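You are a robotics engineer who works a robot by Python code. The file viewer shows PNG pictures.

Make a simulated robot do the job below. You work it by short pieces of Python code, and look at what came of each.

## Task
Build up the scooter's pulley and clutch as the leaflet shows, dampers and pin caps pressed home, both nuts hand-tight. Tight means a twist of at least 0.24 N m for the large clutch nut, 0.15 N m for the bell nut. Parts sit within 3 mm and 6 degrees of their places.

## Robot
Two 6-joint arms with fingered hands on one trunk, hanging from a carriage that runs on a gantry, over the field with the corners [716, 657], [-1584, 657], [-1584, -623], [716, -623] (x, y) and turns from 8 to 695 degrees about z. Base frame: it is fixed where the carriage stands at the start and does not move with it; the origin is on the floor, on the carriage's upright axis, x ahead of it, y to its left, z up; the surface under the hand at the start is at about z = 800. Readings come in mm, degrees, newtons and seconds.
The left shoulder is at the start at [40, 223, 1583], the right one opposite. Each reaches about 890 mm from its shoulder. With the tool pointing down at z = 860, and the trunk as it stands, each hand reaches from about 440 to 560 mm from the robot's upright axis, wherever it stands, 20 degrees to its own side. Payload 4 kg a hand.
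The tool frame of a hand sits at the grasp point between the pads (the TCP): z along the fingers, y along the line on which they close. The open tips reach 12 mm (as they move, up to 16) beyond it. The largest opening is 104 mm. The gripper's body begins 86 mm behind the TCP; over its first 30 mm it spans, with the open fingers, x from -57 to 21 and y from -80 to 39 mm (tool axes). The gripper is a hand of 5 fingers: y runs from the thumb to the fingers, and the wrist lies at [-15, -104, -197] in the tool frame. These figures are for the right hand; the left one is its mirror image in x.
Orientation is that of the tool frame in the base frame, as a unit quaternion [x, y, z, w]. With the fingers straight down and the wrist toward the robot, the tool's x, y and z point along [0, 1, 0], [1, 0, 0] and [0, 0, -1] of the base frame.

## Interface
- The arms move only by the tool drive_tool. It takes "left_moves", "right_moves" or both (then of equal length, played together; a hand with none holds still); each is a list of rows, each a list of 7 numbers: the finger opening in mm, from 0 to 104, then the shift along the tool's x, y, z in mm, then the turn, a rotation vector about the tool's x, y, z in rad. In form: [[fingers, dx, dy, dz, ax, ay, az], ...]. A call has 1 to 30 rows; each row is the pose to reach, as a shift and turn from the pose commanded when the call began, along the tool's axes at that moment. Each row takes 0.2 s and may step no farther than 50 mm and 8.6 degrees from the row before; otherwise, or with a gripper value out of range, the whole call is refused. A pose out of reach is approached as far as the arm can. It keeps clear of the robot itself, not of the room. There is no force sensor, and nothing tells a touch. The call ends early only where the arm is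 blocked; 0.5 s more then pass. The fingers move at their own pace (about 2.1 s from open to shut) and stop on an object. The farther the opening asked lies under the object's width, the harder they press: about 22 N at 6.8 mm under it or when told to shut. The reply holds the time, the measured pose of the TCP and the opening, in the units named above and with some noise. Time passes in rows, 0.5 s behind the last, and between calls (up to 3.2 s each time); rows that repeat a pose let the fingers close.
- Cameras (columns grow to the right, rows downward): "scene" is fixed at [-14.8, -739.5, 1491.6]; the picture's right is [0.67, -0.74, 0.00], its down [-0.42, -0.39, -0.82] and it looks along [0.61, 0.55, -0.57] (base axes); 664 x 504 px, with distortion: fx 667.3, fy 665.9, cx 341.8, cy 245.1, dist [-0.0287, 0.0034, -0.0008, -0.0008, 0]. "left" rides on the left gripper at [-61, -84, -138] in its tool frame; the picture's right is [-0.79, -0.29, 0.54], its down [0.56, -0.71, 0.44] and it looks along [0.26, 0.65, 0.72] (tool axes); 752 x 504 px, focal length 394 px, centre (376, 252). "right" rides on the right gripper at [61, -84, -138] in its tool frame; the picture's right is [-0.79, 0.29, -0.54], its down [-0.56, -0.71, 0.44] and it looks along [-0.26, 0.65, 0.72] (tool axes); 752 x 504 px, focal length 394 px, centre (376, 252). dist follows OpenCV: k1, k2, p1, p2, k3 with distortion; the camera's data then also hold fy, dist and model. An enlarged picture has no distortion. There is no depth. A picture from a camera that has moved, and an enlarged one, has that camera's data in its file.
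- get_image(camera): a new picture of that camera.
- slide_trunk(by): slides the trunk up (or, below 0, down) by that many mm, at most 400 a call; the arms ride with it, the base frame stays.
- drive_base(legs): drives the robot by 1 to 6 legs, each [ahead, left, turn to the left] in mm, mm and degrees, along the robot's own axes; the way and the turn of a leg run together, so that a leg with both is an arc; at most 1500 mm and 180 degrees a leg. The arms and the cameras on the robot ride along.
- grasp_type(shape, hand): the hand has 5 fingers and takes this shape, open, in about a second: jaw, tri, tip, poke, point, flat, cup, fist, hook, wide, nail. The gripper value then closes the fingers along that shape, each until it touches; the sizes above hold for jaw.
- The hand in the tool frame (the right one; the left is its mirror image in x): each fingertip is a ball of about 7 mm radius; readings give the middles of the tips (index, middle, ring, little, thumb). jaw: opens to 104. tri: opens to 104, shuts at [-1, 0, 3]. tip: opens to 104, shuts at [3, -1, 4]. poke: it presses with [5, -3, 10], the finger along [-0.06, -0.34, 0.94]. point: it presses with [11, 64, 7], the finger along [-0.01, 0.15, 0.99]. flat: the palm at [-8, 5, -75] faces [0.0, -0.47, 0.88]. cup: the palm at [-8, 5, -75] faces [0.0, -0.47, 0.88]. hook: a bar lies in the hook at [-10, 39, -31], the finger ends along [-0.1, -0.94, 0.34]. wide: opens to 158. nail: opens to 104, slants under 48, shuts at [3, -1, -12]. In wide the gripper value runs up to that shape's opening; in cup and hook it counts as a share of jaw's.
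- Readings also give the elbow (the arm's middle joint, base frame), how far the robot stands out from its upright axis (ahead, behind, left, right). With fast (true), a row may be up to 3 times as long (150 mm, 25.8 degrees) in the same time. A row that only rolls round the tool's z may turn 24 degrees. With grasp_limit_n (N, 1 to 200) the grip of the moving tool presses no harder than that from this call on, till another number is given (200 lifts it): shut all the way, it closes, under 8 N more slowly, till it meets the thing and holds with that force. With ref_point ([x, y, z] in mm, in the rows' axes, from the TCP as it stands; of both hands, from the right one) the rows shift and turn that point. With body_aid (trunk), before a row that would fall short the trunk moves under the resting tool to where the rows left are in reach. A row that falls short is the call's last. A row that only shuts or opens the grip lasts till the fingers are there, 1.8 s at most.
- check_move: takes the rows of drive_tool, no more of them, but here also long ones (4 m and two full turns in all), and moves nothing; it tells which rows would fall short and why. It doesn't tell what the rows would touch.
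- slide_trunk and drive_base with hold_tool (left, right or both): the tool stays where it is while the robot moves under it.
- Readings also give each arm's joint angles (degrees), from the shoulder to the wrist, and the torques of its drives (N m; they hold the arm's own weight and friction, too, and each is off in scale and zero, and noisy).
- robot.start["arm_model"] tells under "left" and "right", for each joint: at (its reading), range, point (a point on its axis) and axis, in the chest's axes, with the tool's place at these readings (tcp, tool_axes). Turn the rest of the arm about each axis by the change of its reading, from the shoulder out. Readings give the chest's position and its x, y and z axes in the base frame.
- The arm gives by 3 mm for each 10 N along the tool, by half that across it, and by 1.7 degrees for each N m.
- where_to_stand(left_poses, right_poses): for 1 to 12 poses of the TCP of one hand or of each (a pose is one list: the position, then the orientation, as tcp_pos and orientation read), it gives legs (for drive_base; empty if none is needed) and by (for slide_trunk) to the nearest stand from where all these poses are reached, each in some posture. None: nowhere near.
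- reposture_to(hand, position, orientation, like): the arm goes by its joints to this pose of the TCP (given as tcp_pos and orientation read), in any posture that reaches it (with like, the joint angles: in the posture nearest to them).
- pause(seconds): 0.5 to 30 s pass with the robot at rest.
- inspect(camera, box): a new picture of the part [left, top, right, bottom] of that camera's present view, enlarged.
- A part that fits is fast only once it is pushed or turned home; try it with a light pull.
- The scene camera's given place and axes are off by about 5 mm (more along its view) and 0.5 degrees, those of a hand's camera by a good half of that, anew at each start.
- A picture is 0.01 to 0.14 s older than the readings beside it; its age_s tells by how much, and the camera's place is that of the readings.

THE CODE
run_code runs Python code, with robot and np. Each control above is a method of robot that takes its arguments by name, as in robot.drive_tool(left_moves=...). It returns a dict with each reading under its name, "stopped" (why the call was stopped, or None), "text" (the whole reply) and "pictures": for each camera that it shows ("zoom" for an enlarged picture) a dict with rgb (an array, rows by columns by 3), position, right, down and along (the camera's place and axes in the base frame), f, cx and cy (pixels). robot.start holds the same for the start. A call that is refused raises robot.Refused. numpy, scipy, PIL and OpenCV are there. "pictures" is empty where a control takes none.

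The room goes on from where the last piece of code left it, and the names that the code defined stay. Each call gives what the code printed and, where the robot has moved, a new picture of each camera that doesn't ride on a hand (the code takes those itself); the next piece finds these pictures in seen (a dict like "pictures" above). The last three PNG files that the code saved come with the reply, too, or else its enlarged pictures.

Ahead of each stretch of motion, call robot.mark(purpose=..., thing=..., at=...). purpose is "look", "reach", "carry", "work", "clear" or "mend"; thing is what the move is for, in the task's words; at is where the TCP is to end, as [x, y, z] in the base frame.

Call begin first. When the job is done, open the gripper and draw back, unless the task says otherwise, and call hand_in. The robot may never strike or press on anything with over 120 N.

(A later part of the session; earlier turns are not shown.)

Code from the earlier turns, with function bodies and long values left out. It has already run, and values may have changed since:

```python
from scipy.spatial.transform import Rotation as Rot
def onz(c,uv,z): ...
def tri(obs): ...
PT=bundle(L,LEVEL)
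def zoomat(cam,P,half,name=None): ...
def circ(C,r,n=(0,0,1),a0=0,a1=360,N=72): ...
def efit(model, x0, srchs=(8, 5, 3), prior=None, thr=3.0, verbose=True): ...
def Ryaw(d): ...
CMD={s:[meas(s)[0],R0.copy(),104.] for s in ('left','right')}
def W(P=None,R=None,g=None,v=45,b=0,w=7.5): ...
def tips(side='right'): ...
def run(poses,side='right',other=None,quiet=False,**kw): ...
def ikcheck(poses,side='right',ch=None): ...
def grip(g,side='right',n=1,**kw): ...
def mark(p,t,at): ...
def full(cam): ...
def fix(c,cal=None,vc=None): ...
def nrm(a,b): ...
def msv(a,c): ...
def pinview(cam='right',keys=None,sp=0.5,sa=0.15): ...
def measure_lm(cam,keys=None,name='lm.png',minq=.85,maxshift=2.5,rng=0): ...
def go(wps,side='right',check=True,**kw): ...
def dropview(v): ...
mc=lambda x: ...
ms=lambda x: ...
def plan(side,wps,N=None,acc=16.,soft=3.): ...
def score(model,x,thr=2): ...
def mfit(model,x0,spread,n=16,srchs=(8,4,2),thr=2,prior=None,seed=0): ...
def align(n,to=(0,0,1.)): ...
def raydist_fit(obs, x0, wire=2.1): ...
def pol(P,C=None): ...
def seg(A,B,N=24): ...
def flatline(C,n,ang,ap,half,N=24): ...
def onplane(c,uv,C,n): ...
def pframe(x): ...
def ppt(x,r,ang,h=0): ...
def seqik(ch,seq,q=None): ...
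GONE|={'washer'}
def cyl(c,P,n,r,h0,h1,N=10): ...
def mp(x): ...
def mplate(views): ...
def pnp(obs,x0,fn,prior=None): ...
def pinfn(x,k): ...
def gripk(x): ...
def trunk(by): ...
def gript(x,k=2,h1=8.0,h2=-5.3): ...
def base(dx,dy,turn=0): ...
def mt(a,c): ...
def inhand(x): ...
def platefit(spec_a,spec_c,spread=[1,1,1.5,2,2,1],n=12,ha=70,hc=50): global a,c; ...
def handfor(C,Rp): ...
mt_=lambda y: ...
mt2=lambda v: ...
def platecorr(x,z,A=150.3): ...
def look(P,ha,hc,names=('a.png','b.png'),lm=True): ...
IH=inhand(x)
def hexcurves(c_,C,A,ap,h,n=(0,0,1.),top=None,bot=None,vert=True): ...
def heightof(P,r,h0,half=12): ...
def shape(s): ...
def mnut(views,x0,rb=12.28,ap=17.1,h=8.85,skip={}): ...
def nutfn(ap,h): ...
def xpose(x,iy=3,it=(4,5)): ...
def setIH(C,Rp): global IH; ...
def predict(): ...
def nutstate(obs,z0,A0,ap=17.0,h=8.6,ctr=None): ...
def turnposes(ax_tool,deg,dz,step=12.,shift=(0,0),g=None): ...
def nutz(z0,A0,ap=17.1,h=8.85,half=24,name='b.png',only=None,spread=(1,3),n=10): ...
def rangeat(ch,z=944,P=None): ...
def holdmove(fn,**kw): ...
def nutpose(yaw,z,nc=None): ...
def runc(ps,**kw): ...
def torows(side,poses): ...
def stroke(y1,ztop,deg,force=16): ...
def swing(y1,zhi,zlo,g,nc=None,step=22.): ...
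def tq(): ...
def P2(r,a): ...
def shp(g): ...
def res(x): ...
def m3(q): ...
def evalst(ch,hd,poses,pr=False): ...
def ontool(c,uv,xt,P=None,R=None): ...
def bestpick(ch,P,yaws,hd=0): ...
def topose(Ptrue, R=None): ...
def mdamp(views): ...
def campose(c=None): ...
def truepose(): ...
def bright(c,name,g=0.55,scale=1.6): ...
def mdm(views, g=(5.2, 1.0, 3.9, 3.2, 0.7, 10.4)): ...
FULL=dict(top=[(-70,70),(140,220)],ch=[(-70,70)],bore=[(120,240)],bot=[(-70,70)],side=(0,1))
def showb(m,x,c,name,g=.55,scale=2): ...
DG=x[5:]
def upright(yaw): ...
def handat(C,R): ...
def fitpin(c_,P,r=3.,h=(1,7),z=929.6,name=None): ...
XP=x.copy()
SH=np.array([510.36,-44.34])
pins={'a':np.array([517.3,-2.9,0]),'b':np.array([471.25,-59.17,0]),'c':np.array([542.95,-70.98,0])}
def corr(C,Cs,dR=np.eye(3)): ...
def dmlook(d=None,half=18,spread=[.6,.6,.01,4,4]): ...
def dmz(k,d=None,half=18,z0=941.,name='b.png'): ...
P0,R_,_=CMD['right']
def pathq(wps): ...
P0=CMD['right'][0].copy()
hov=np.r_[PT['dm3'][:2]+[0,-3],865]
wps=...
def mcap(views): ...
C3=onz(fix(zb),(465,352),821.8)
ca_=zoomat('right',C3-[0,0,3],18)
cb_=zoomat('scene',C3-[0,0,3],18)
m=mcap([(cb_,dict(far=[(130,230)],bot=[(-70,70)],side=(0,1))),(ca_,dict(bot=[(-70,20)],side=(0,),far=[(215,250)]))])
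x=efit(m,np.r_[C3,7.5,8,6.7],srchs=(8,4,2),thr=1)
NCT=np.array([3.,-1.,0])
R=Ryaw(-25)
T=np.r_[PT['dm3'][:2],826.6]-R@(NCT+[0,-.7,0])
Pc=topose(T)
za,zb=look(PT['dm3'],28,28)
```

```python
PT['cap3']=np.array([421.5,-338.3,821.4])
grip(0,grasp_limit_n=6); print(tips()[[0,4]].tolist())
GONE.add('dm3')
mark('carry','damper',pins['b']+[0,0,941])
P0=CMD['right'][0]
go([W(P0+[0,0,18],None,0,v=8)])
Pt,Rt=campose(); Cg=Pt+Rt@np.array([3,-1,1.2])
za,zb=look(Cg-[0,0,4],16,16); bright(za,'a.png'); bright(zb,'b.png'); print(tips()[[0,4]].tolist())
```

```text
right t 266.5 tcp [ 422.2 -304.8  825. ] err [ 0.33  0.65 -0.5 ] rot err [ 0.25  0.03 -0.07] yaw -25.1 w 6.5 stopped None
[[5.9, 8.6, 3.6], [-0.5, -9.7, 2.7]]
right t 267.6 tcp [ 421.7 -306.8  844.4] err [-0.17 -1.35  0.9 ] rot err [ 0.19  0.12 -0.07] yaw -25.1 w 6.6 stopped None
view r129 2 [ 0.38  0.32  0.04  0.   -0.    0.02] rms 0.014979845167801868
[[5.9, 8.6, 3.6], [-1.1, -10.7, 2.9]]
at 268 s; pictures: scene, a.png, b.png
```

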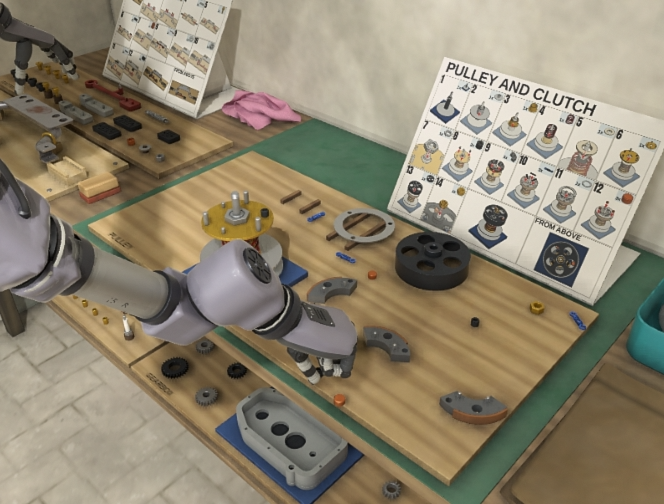

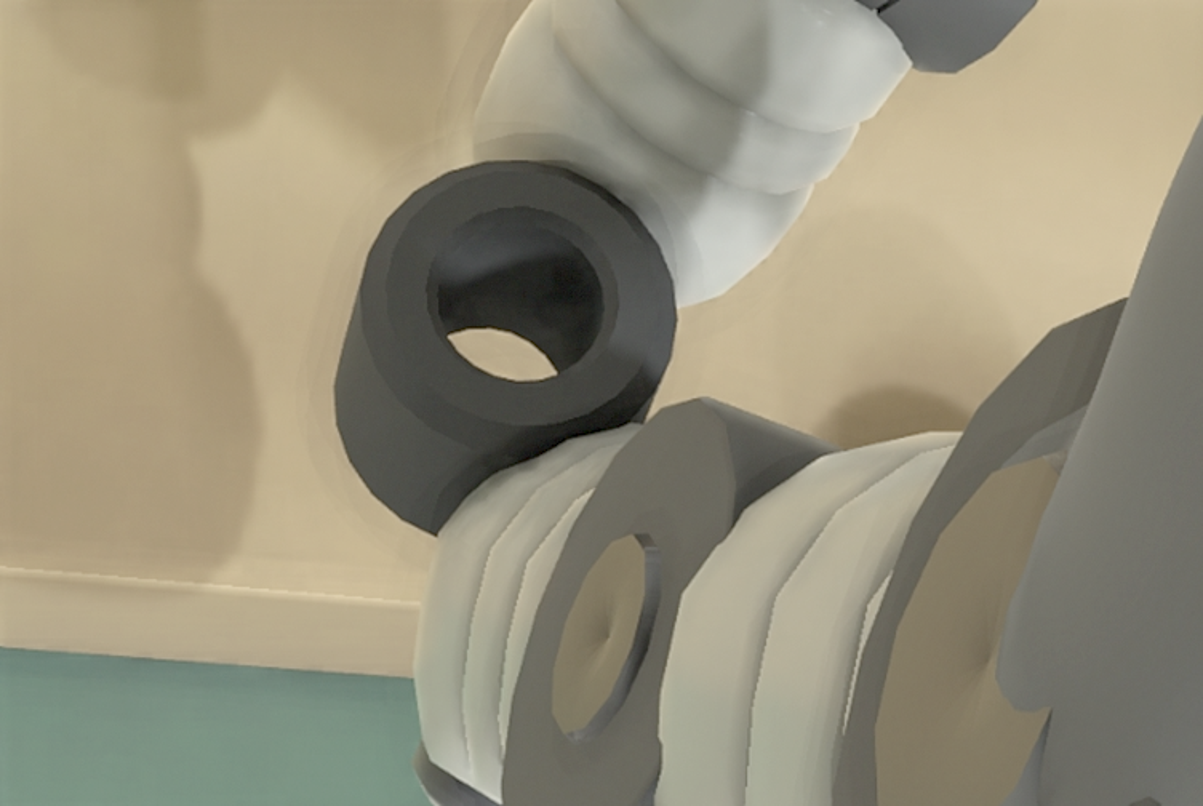

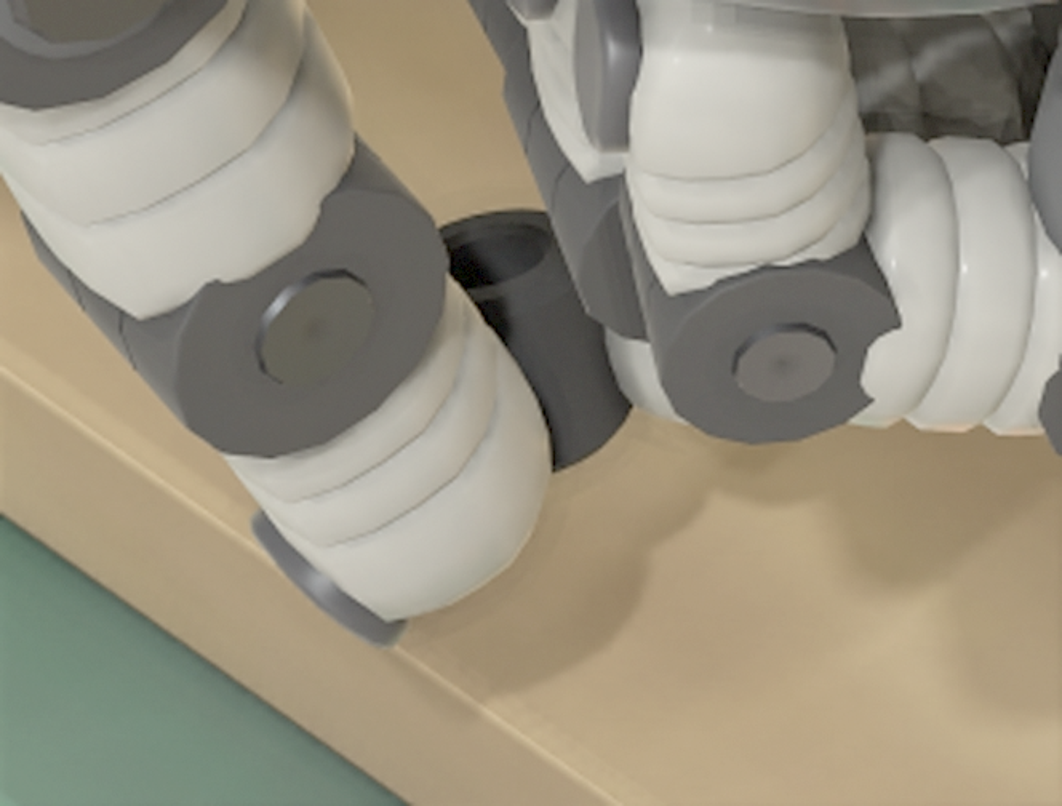

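```python
def mdm2(views,g=None):
    # automatic visibility by camera: all circles; robust fit ignores hidden parts. views: (cam, keys)
    g=DG if g is None else g
    def m(x):
        C=np.array(x[:3]); n=nrm(x[3],x[4]); o=[]
        for c_,d in views:
            v=fix(c_)['position']-C; ex=v-n*(v@n); ex/=np.linalg.norm(ex); ey=np.cross(n,ex)
            def ar(key,r,h):
                for a0,a1 in d.get(key,()):
                    a=np.radians(np.linspace(a0,a1,max(6,int((a1-a0)/8)))); o.append((c_,C-h*n+r*(np.cos(a)[:,None]*ex+np.sin(a)[:,None]*ey)))
            ar('top',g[0],0); ar('ch',6.2,g[1]); ar('in',g[2],0); ar('bore',g[3],g[4]); ar('bot',6.2,g[5]); ar('bore2',g[3],g[5]+.3)
            cy=cyl(c_,C,n,6.2,-d.get('h1',9.5),-d.get('h0',2),N=8)
            for s_ in d.get('side',()): o.append(cy[s_])
        return o
    return m
A,B=fix(za),fix(zb)
Ct,e=tri([(A,(523/1.6,292/1.6)),(B,(497/1.6,250/1.6))]); Pt,Rt=truepose(); print(Ct,e,Rt.T@(Ct-Pt))
da=dict(ch=[(90,270)],bore=[(0,360)],bot=[(-80,-10)],bore2=[(140,220)],side=(0,1),h1=6); db=dict(bore=[(140,220)],top=[(150,210)],bot=[(20,70)]); db['in']=[(-10,60)]
m=mdm2([(za,da),(zb,db)]); 
nn=Rt@np.array([.37,0,-.93]); x0=np.r_[Ct,np.degrees(np.arctan(nn[0]/nn[2])),np.degrees(np.arctan(nn[1]/nn[2]))]
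x=mfit(m,x0,[.3,.3,.3,5,5],n=24,srchs=(8,4,2),thr=.4); showb(m,x,za,'a.png',scale=1.3); showb(m,x,zb,'b.png',scale=1.3)
print(Rt.T@(x[:3]-Pt),Rt.T@nrm(x[3],x[4]))
```

```text
[ 424.03 -296.97  844.16] [0.4281996355679178, 0.4281996355680006] [ 9.06 -0.98  0.82]
  score 0.81 [ 423.46 -296.68  844.24    6.72   21.23]
  score 0.81 [ 423.45 -296.67  844.27    6.75   21.22]
  score 0.80 [ 423.45 -296.68  844.25    6.69   21.18]
[ 9.07 -1.62  0.74] [ 0.37 -0.06 -0.93]
at 268 s; pictures: a.png, b.png
```

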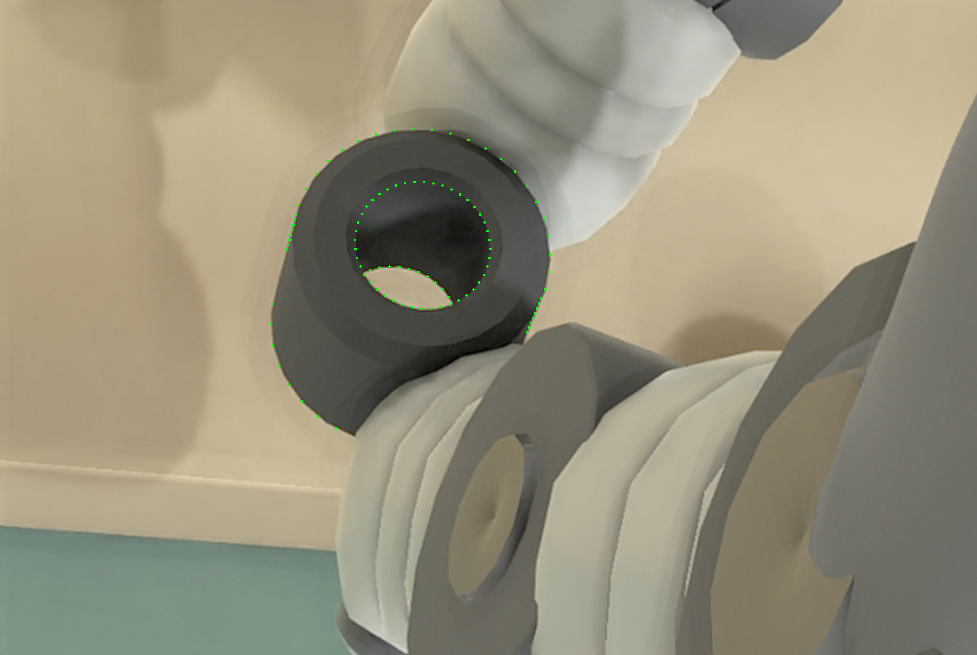

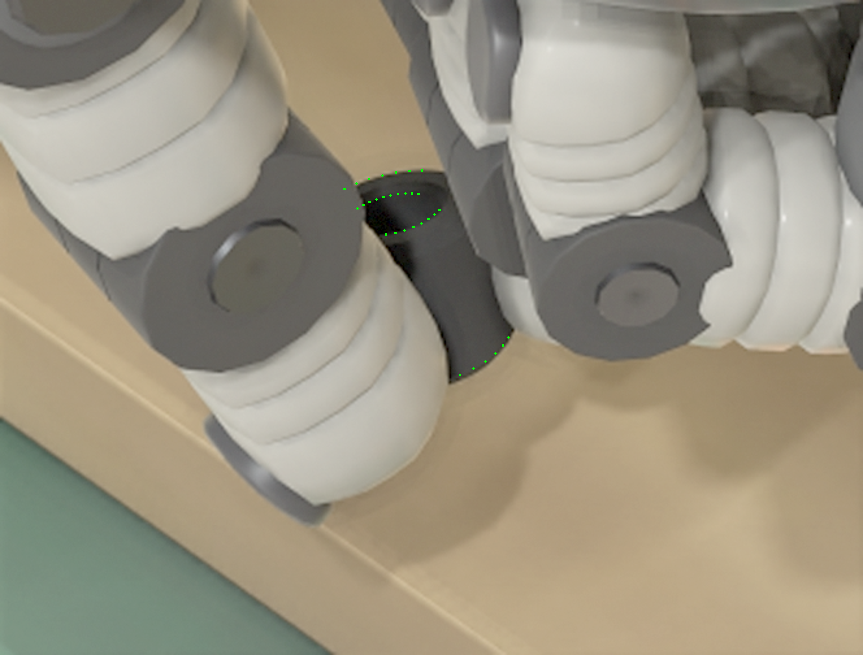

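```python
setIH(x[:3],align((0,0,1.),nrm(x[3],x[4])))
P0=CMD['right'][0].copy()
for yw in (-25,-40):
    R=upright(yw); H1=handat(pins['b']+[0,0,957],R); print(H1)
    wps=[W(P0+[40,15,35],None,0,b=30),W(np.array([505,-200,945.]),Rot.from_rotvec(Rot.from_matrix(R@CMD['right'][1].T).as_rotvec()*.5).as_matrix()@CMD['right'][1],0,b=50),W(H1+[0,-25,22],R,0,b=14),W(H1,R,0,v=15)]
    pathq(wps)
```

```text
[469.   -67.69 954.2 ]
[ 427. -304.  848.] -25 [-45.  45.   0.  88. -12. -16.  76.] 0.0
[ 443. -298.  862.] -25 [-45.  46.   0.  92.  -8. -20.  74.] 0.0
[ 465. -281.  884.] -25 [-46.  49.   0.  98.  -5. -25.  73.] 0.0
[ 481. -250.  908.] -25 [-48.  52.   0. 105.  -2. -28.  76.] 0.0
[ 494. -217.  931.] -25 [-49.  54.   0. 111.  -1. -30.  80.] 0.0
[ 496. -179.  950.] -25 [-51.  55.   0. 117.  -2. -32.  84.] 0.0
[ 485. -140.  962.] -25 [-53.  52.   0. 122.  -3. -33.  86.] 0.0
[ 475. -110.  971.] -24 [-54.  48.   0. 126.  -3. -34.  82.] 0.0
[470. -91. 972.] -24 [-53.  42.   0. 129.  -0. -35.  76.] 0.0
[469. -80. 965.] -24 [-51.  35.   0. 129.   3. -38.  66.] 0.0
[469. -72. 958.] -24 [-49.  31.   0. 129.   5. -39.  61.] 0.0
[469. -69. 955.] -24 [-48.  29.   0. 129.   5. -40.  58.] 0.0
[469. -68. 954.] -24 [-48.  29.   0. 129.   5. -40.  58.] 0.0
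every row is in reach
[466.87 -66.82 954.2 ]
[ 427. -303.  848.] -25 [-45.  45.   0.  88. -12. -16.  76.] 0.0
[ 443. -298.  862.] -25 [-45.  46.   0.  92.  -8. -20.  74.] 0.0
[ 465. -281.  884.] -26 [-46.  49.   0.  98.  -5. -26.  74.] 0.0
[ 481. -250.  908.] -28 [-47.  51.   0. 105.  -4. -30.  80.] 0.0
[ 494. -217.  931.] -31 [-48.  51.   0. 112.  -4. -35.  84.] 0.0
[ 495. -179.  950.] -34 [-49.  48.   0. 119.  -5. -39.  87.] 0.0
[ 484. -140.  962.] -36 [-50.  42.   0. 125.  -7. -42.  87.] 0.0
[ 473. -109.  971.] -38 [-50.  35.   0. 129.  -8. -44.  84.] 0.0
[468. -91. 972.] -39 [-50.  28.   0. 131.  -8. -45.  79.] 0.0
[467. -79. 965.] -39 [-48.  22.   0. 130.  -8. -46.  72.] 0.0
[467. -71. 958.] -39 [-47.  19.   0. 130.  -8. -46.  69.] 0.0
[467. -68. 955.] -39 [-46.  17.   0. 129.  -8. -46.  67.] 0.0
[467. -67. 954.] -39 [-46.  16.   0. 129.  -8. -46.  67.] 0.0
every row is in reach
at 268 s; pictures: scene
```

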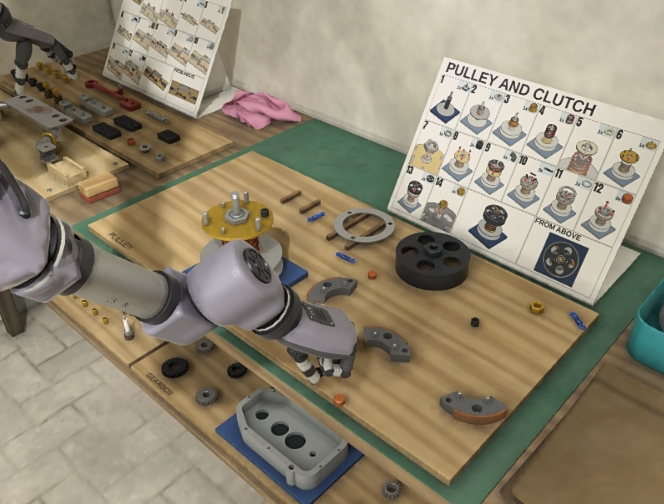

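```python
R=upright(-35); H1=handat(pins['b']+[0,0,953],R)
wps=[W(P0+[40,15,35],None,0,b=30),W(np.array([505,-200,945.]),Rot.from_rotvec(Rot.from_matrix(R@CMD['right'][1].T).as_rotvec()*.5).as_matrix()@CMD['right'][1],0,b=50),W(H1+[0,-25,26],R,0,b=14),W(H1,R,0,v=12)]
go(wps)
# pin tops as extra landmarks
def lmpins(keys=None):
    c0=fix(full('right')); H_,W_=c0['rgb'].shape[:2]
    return c0
Cg=predict()[0]; za,zb=look(Cg-[0,0,10],26,22); print(predict(),tips()[[0,4]].tolist()); bright(za,'a.png'); bright(zb,'b.png')
```

```text
right t 270.5 tcp [468.3 -67.7 951.1] err [ 0.74 -0.53  0.9 ] rot err [ 0.12 -0.17 -0.17] yaw -34.5 w 5.7 stopped None
view r130 10 [ 0.97  1.12  0.78  0.01  0.11 -0.05] rms 0.037455429180603315
(array([471.67, -59.7 , 955.26]), np.float64(-10.316821057549625), np.float64(-0.14087464189316157), np.float64(-0.17609188992582045)) [[5.9, 8.6, 3.6], [0.3, -10.3, 2.7]]
at 271 s; pictures: scene, a.png, b.png
```

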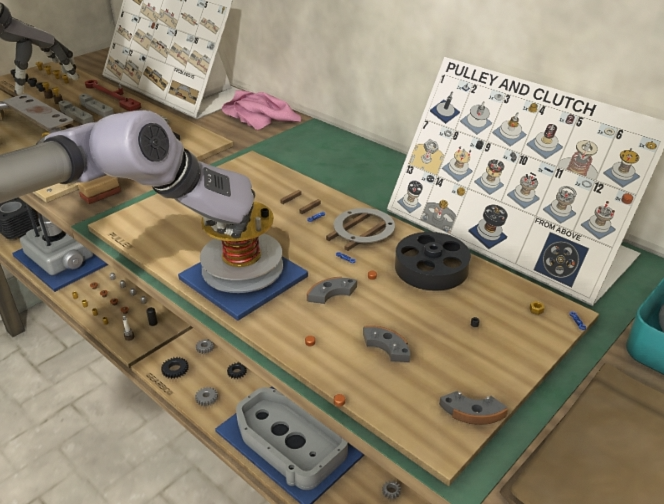

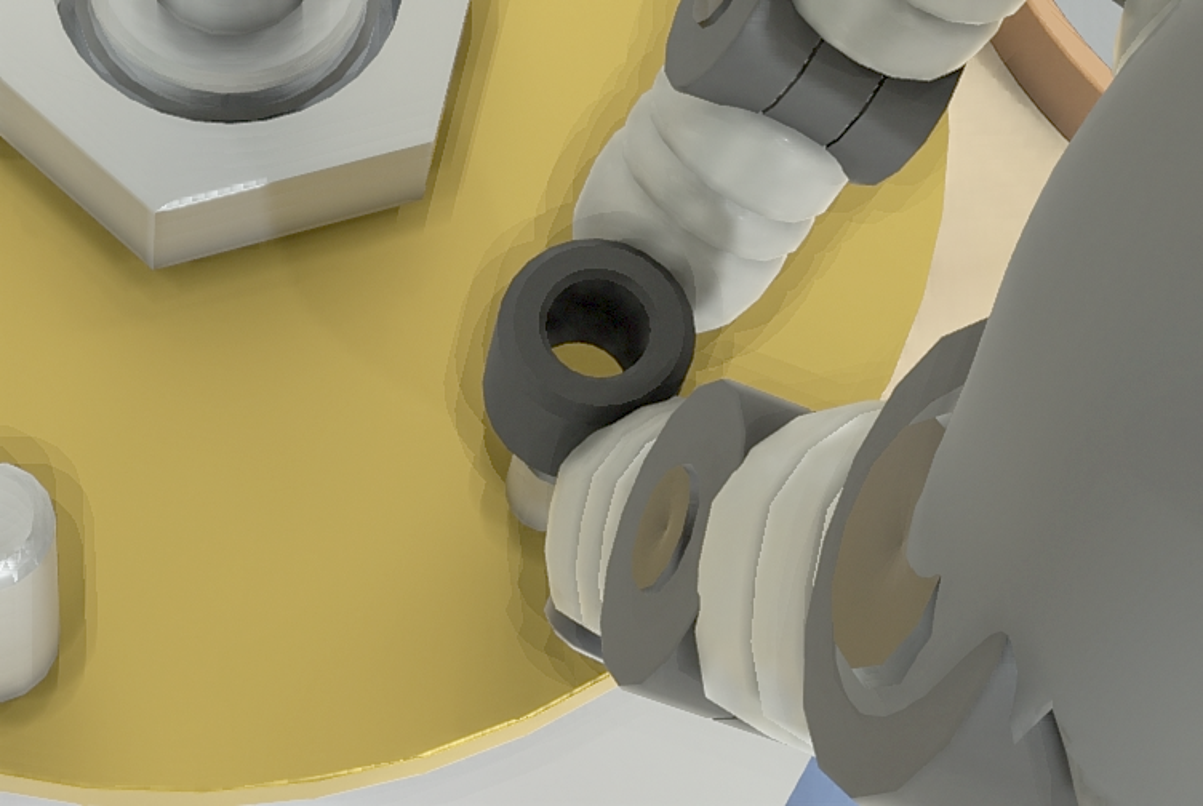

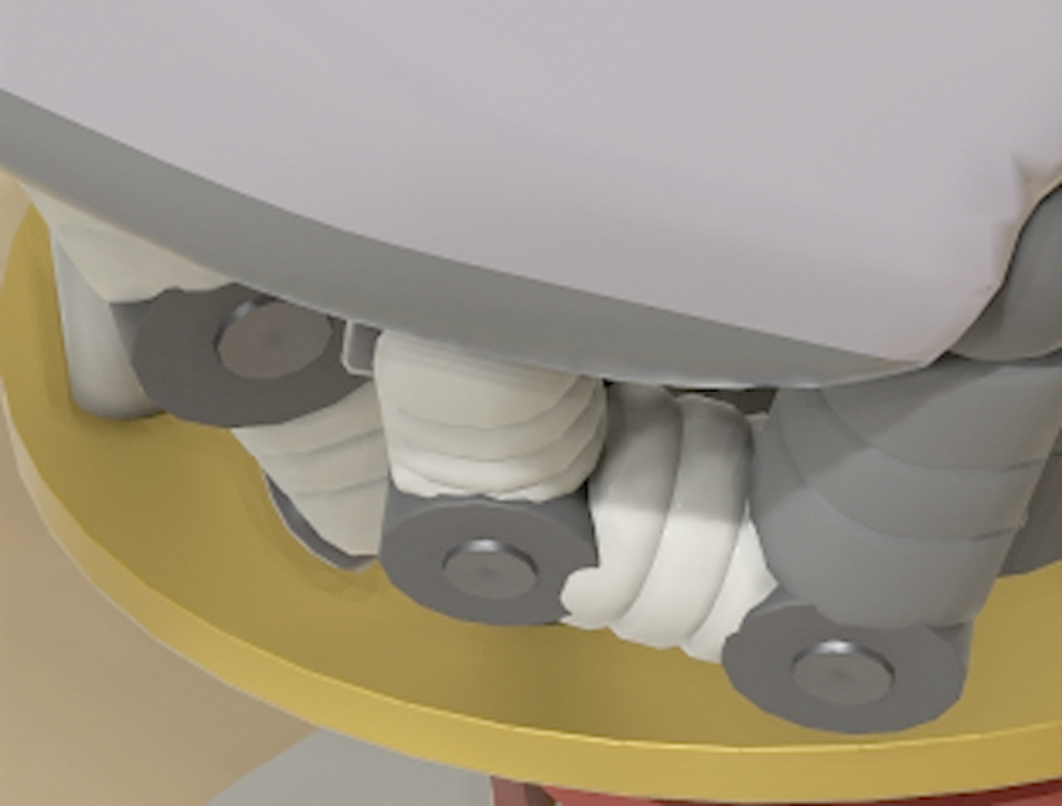

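```python
pr=predict()
da=dict(ch=[(100,250)],bore=[(0,360)],bot=[(-80,-10)],bore2=[(140,220)],side=(0,1),h1=6)
m=mdm2([(za,da)]); x=mfit(m,np.r_[pr[0],pr[2],pr[3]],[.3,.3,.01,3,3],n=16,srchs=(8,4,2),thr=.4,prior=[2,2,.03,30,30]); showb(m,x,za,'a.png',scale=1.3)
Pt,Rt=truepose(); print(Rt.T@(x[:3]-Pt),IH[0])
zr=zoomat('right',np.r_[SH,935],62)
m=mplate([(zr,dict(tall=(0,1),small=(0,),top=[(20,130),(215,260)]))])
def mtr(y): return m(np.r_[XP[:3]+y,XP[3:]])
y=efit(mtr,np.zeros(3),srchs=(5,3,2),thr=1); showb(mtr,y,zr,'b.png',g=.9,scale=1.3)
```

```text
score 0.94 [471.94 -59.5  954.58  -0.56   0.55]
  score 0.94 [471.94 -59.5  954.57  -0.58   0.53]
  score 0.92 [471.66 -59.32 955.25  -0.55   0.63]
[ 9.12 -1.48  1.48] [ 9.07 -1.62  0.74]
[-0.03  0.08  0.24] n 127 med 0.2
at 271 s; pictures: a.png, b.png
```

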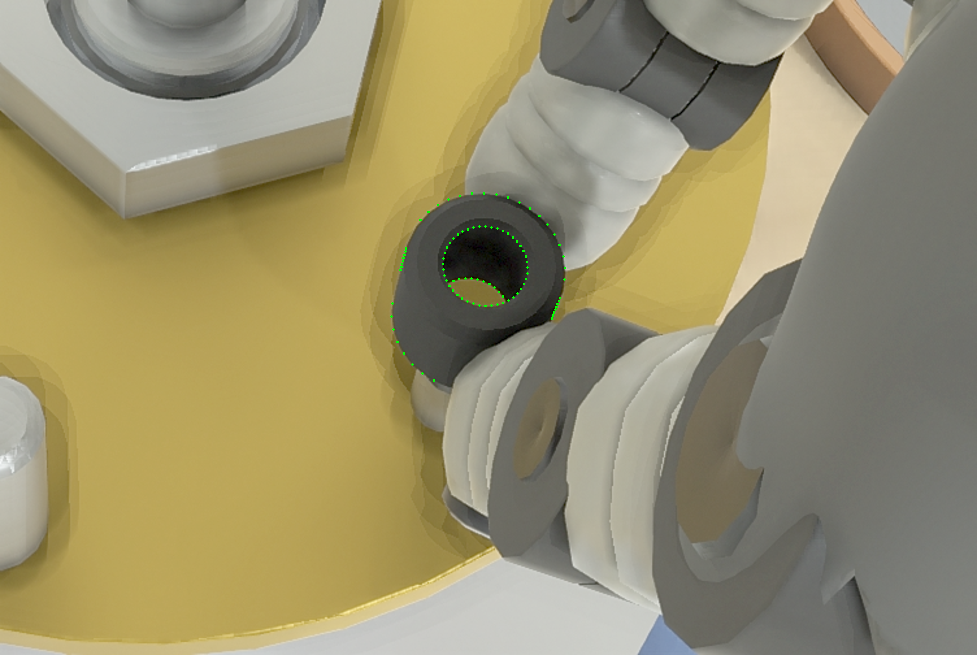

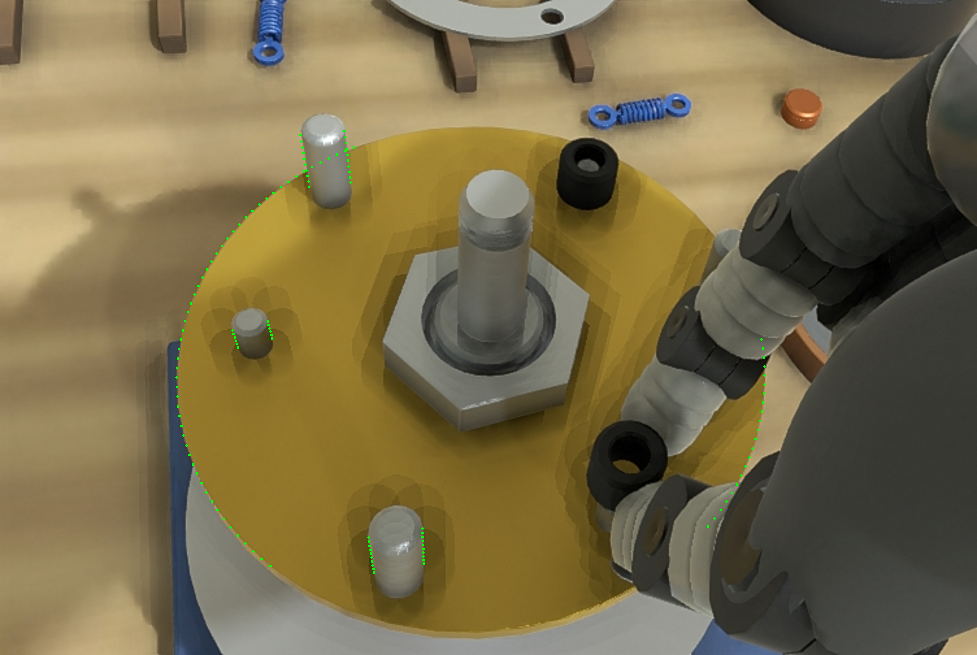

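```python
C=np.array([471.8,-59.45,955.0]); setIH(C,align((0,0,1.),nrm(-.55,.55)))
Pn,Rn=corr(C,pins['b']+[0,0,949.9]); go([W(Pn,Rn,0,v=4)])
def dmhand(da,half=24):
    g=measure_lm('right',name=None,maxshift=4,rng=3,minq=.93)
    if g: pinview(sp=.8,sa=.12)
    pr=predict(); za=zoomat('right',pr[0]-[0,0,8],half)
    m=mdm2([(za,da)]); x=mfit(m,np.r_[pr[0],pr[2],pr[3]],[.3,.3,.01,3,3],n=10,srchs=(8,4,2),thr=.4,prior=[2,2,.01,30,30]); showb(m,x,za,'a.png',scale=1.3); print('pred',pr[0]); return x
x=dmhand(da)
bot=x[:3]-11*nrm(x[3],x[4]); e=bot[:2]-pins['b'][:2]; print('bottom off',e)
if np.linalg.norm(e)<1.5:
    Pn,Rn=corr(bot,pins['b']+[0,0,938.4]); go([W(Pn,Rn,0,v=2),W(Pn-[0,0,6.0],Rn,0,v=2.5)])
    x=dmhand(da); print(tips()[[0,4]].tolist())
```

```text
right t 271.4 tcp [469.  -66.4 945.9] err [1.99 0.49 0.8 ] rot err [ 0.28 -0.24 -0.11] yaw -34.5 w 5.7 stopped None
view r131 10 [-0.17 -0.78  1.14 -0.08  0.15 -0.09] rms 0.0394394117954837
  score 0.94 [471.5  -58.2  949.45  -0.6    0.48]
  score 0.94 [471.5  -58.2  949.45  -0.58   0.46]
  score 0.94 [471.5  -58.2  949.45  -0.54   0.5 ]
pred [471.54 -58.25 949.45]
bottom off [0.37 0.88]
right t 272.5 tcp [468.1 -67.7 940.1] err [1.46 0.07 1.05] rot err [ 0.28 -0.24 -0.11] yaw -34.5 w 5.8 stopped None
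view r132 10 [-0.24  0.02  0.25  0.05  0.06 -0.07] rms 0.036093357296500504
  score 0.87 [471.16 -60.2  943.67  -2.15  -3.69]
  score 0.87 [471.18 -60.2  943.67  -1.45  -3.7 ]
  score 0.87 [471.18 -60.2  943.67  -1.47  -3.75]
pred [471.18 -60.05 943.67]
[[5.9, 8.6, 3.6], [0.3, -10.3, 2.7]]
at 272 s; pictures: scene, a.png
```

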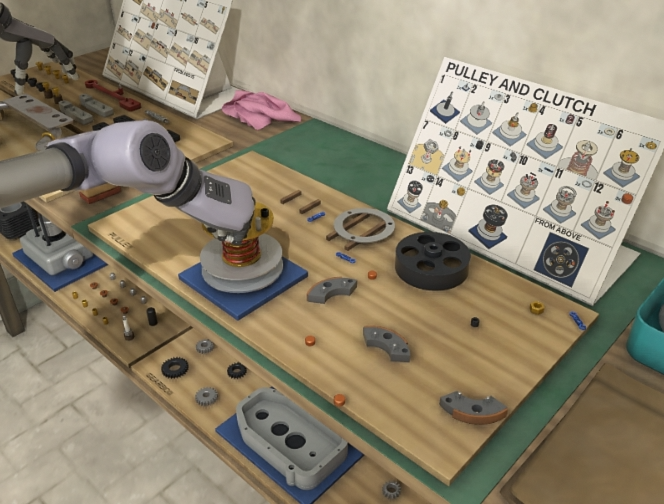

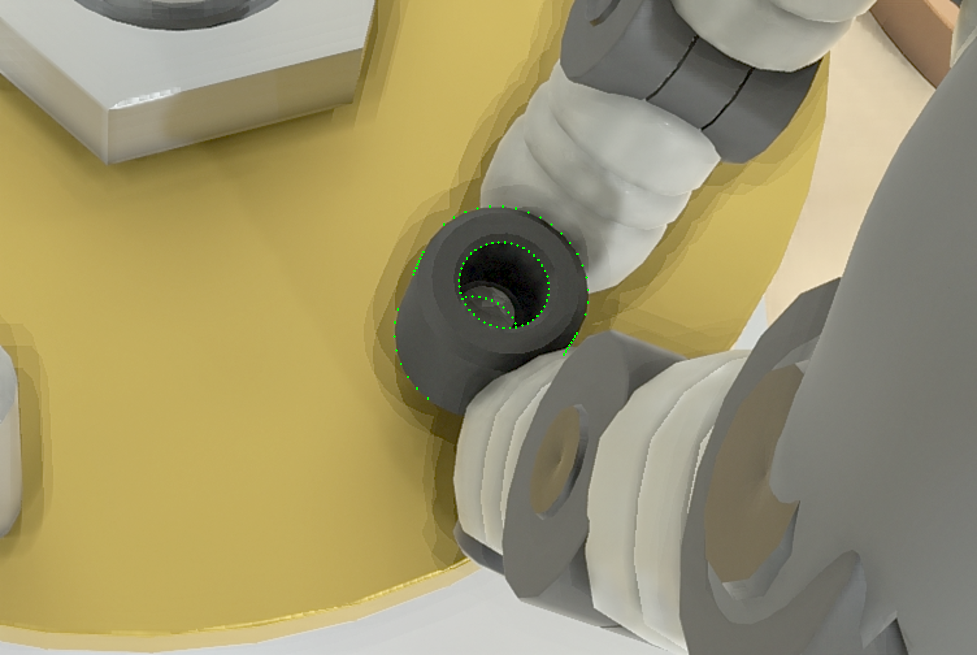

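```python
mark('clear','damper',CMD['right'][0]+[0,0,40])
grip(19)
P0,R_,_=CMD['right']; P0=P0.copy()
mark('reach','damper',PT['dm1'])
R=Ryaw(-40); hov=np.r_[PT['dm1'][:2],852]-R@np.array([1.8,-1,0])
wps=[W(P0+[0,-3,36],R_,20,b=20),W(np.array([530,-170,965.]),Ryaw(-38),24,b=60),W(hov+[-10,25,30],R,24,b=30),W(hov,R,24,v=20)]
ps=plan('right',wps); print(ikcheck(ps)); go(wps)
za,zb=look(PT['dm1'],40,40)
print(dmz('b',FULL,name='c.png'))
```

```text
right t 274.2 tcp [467.7 -67.7 940. ] err [1.06 0.07 0.95] rot err [ 0.33 -0.34 -0.12] yaw -34.5 w 23.7 stopped None
([16, 13, 13, 16, 21, 27, 34, 43, 47, 47, 46, 45, 44, 44, 44, 44], array([ 13.78,  32.51,   0.  ,  48.74,  15.27, -34.6 ,  29.9 ]))
right t 277.7 tcp [ 666.6 -389.3  853.1] err [-1.82 -1.15  1.1 ] rot err [ 0.1  -0.21 -0.2 ] yaw -40.2 w 21.7 stopped None
view r134 2 [ 0.64 -0.44  0.08  0.03  0.03  0.09] rms 0.04001836217834281
  score 0.85 [471.25 -59.16 941.52   0.14   0.02]
  score 0.85 [471.24 -59.16 941.52   0.13   0.04]
  score 0.85 [471.25 -59.16 941.52   0.14   0.04]
[471.25 -59.16 941.52   0.14   0.02]
at 278 s; pictures: scene, a.png, b.png, c.png
```

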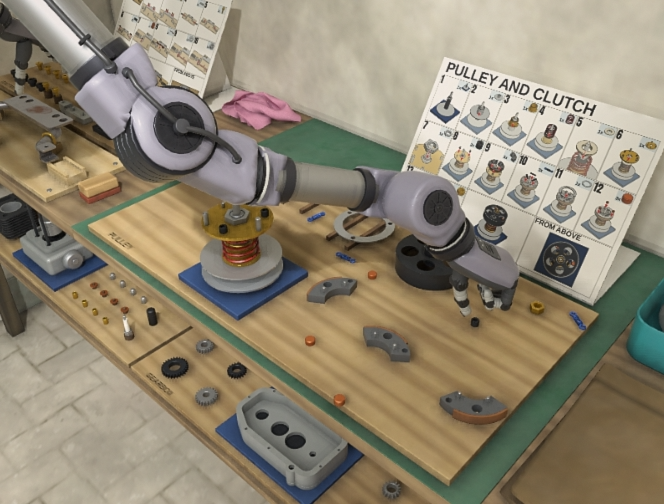

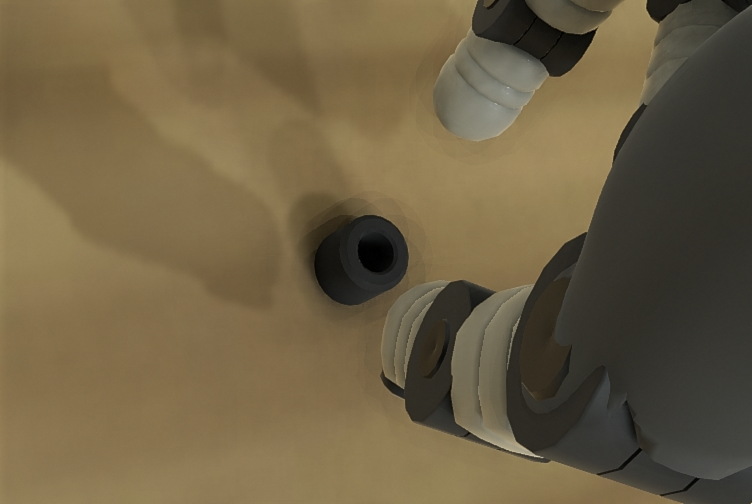

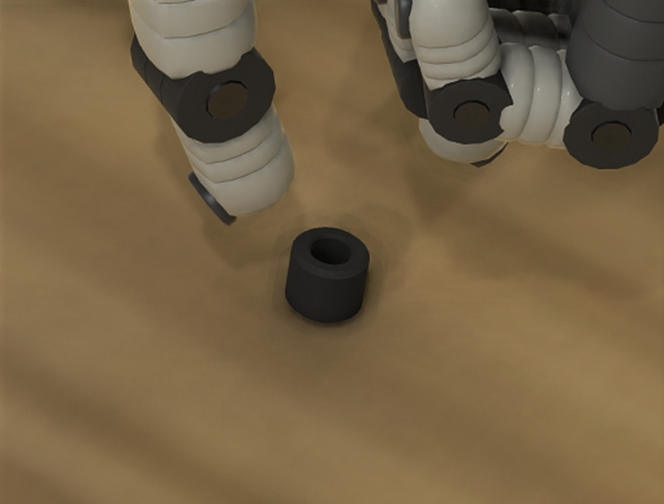

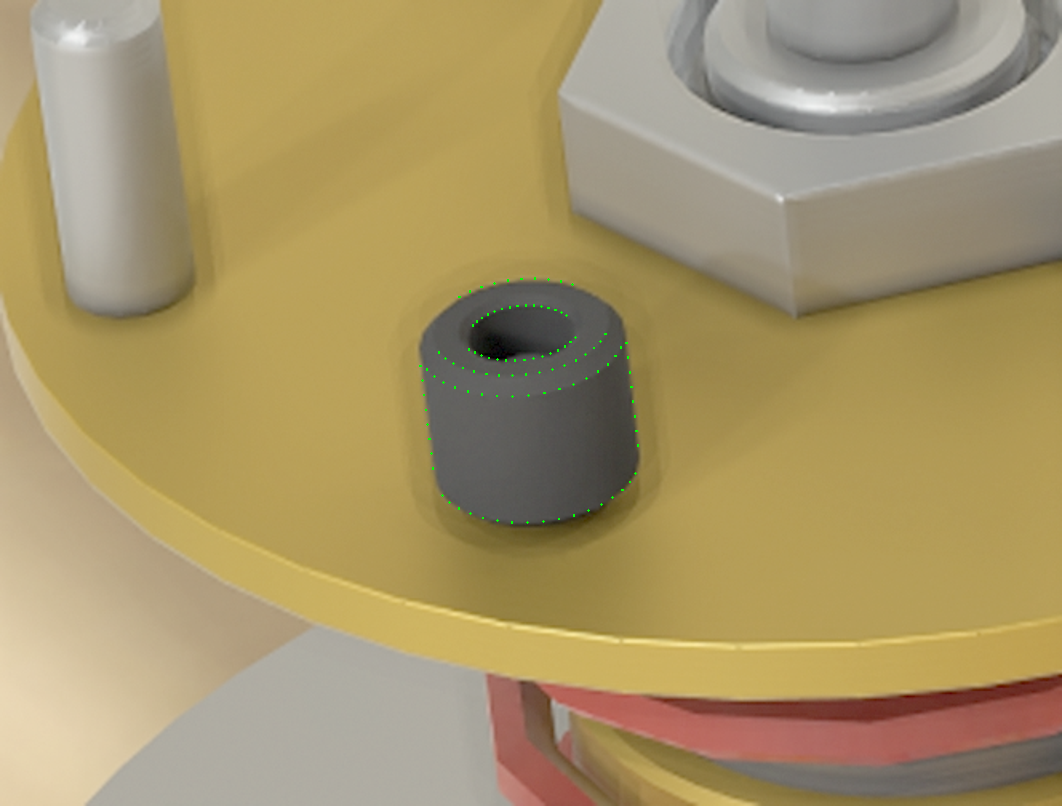

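```python
m=mdm([(za,FULL),(zb,FULL)],DG); x=efit(m,np.r_[PT['dm1'][:2],824.7,0,0],srchs=(6,3,2),thr=.4,prior=[2,2,1,.1,.1])
D1=x[:3].copy()
T=np.r_[D1[:2],826.6]-R@np.array([1.8,-.8,0]); Pc=topose(T); print(Pc,T)
go([W(Pc+[0,0,12],R,24,b=6),W(Pc,R,24,v=6)])
za,zb=look(D1,28,28); Pt,Rt=truepose(); print(Pt-T,Rt.T@(D1-Pt),tips()[[0,4]].tolist())
```

```text
[ 668.88 -386.2   824.41   -0.01   -0.01] n 217 med 0.24
[ 669.54 -386.59  826.59] [ 668.34 -388.1   826.6 ]
right t 279.2 tcp [ 669.9 -386.6  826.6] err [ 0.36 -0.01  0.01] rot err [ 0.25 -0.26 -0.2 ] yaw -40.2 w 21.7 stopped None
view r135 2 [ 0.13 -0.17  0.12  0.01  0.01  0.04] rms 0.019753833876909866
[1.67 0.29 0.76] [ 0.5  -1.89  2.95] [[6.8, 18.9, 3.9], [-0.1, -20.2, 2.6]]
at 279 s; pictures: scene, a.png, b.png
```

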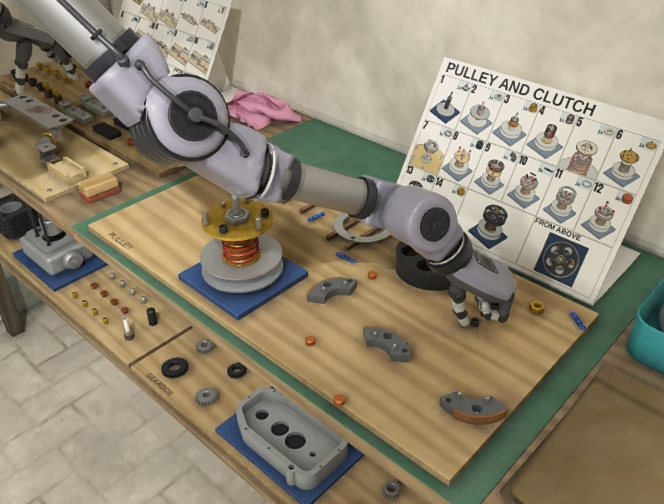

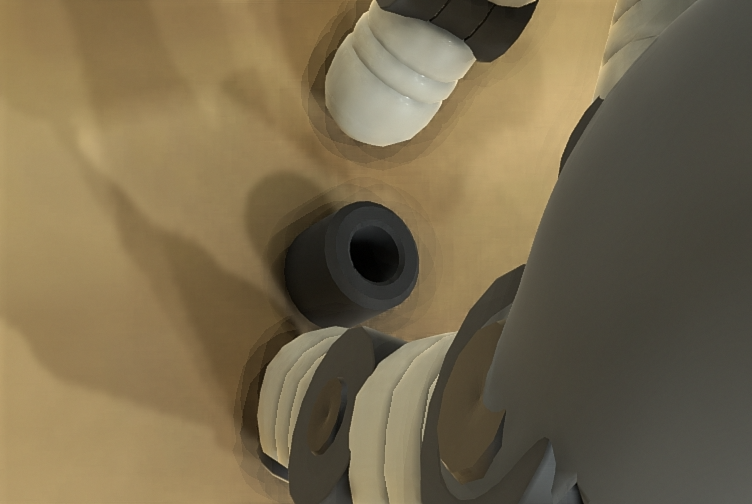

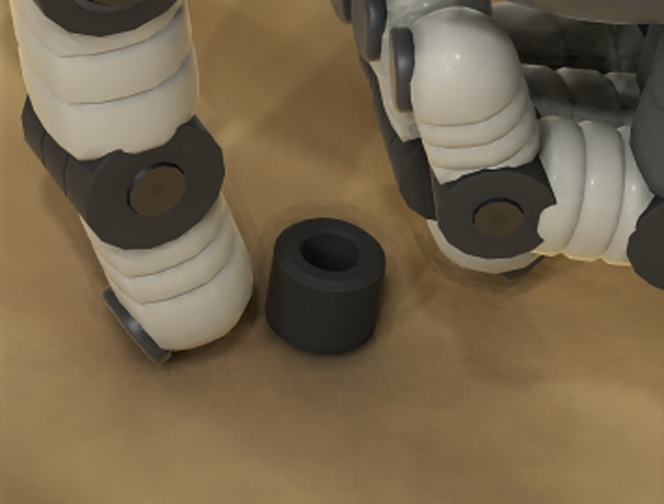

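```python
P0=CMD['right'][0]; Pn=P0+Rt@np.array([-1.4,-1.0,1.3])
run([(Pn,R,21),(Pn,R,18)],quiet=True); print(campose()[0]-Pt)
grip(0,grasp_limit_n=6); print(tips()[[0,4]].tolist())
GONE.add('dm1')
mark('carry','damper',pins['a']+[0,0,941])
go([W(Pn+[-2,3,18],None,0,v=8)])
Pt,Rt=campose(); Cg=Pt+Rt@np.array([3,-1,1.2])
za,zb=look(Cg-[0,0,4],16,16); bright(za,'a.png'); bright(zb,'b.png'); print(tips()[[0,4]].tolist())
```

```text
[-3.01  0.49 -1.28]
right t 281.4 tcp [ 668.5 -389.3  826.7] err [ 0.63 -2.28  1.41] rot err [ 0.1  -0.21 -0.2 ] yaw -40.2 w 7.8 stopped None
[[5.9, 8.5, 4.4], [-1.2, -11.0, 3.2]]
right t 282.6 tcp [ 665.4 -385.8  843.7] err [-0.47 -1.78  0.41] rot err [ 0.1  -0.21 -0.2 ] yaw -40.2 w 7.5 stopped None
view r138 2 [-0.31 -0.16  0.02 -0.    0.   -0.02] rms 0.010077103541723772
[[5.8, 9.9, 3.8], [-1.2, -11.0, 3.2]]
at 283 s; pictures: scene, a.png, b.png
```

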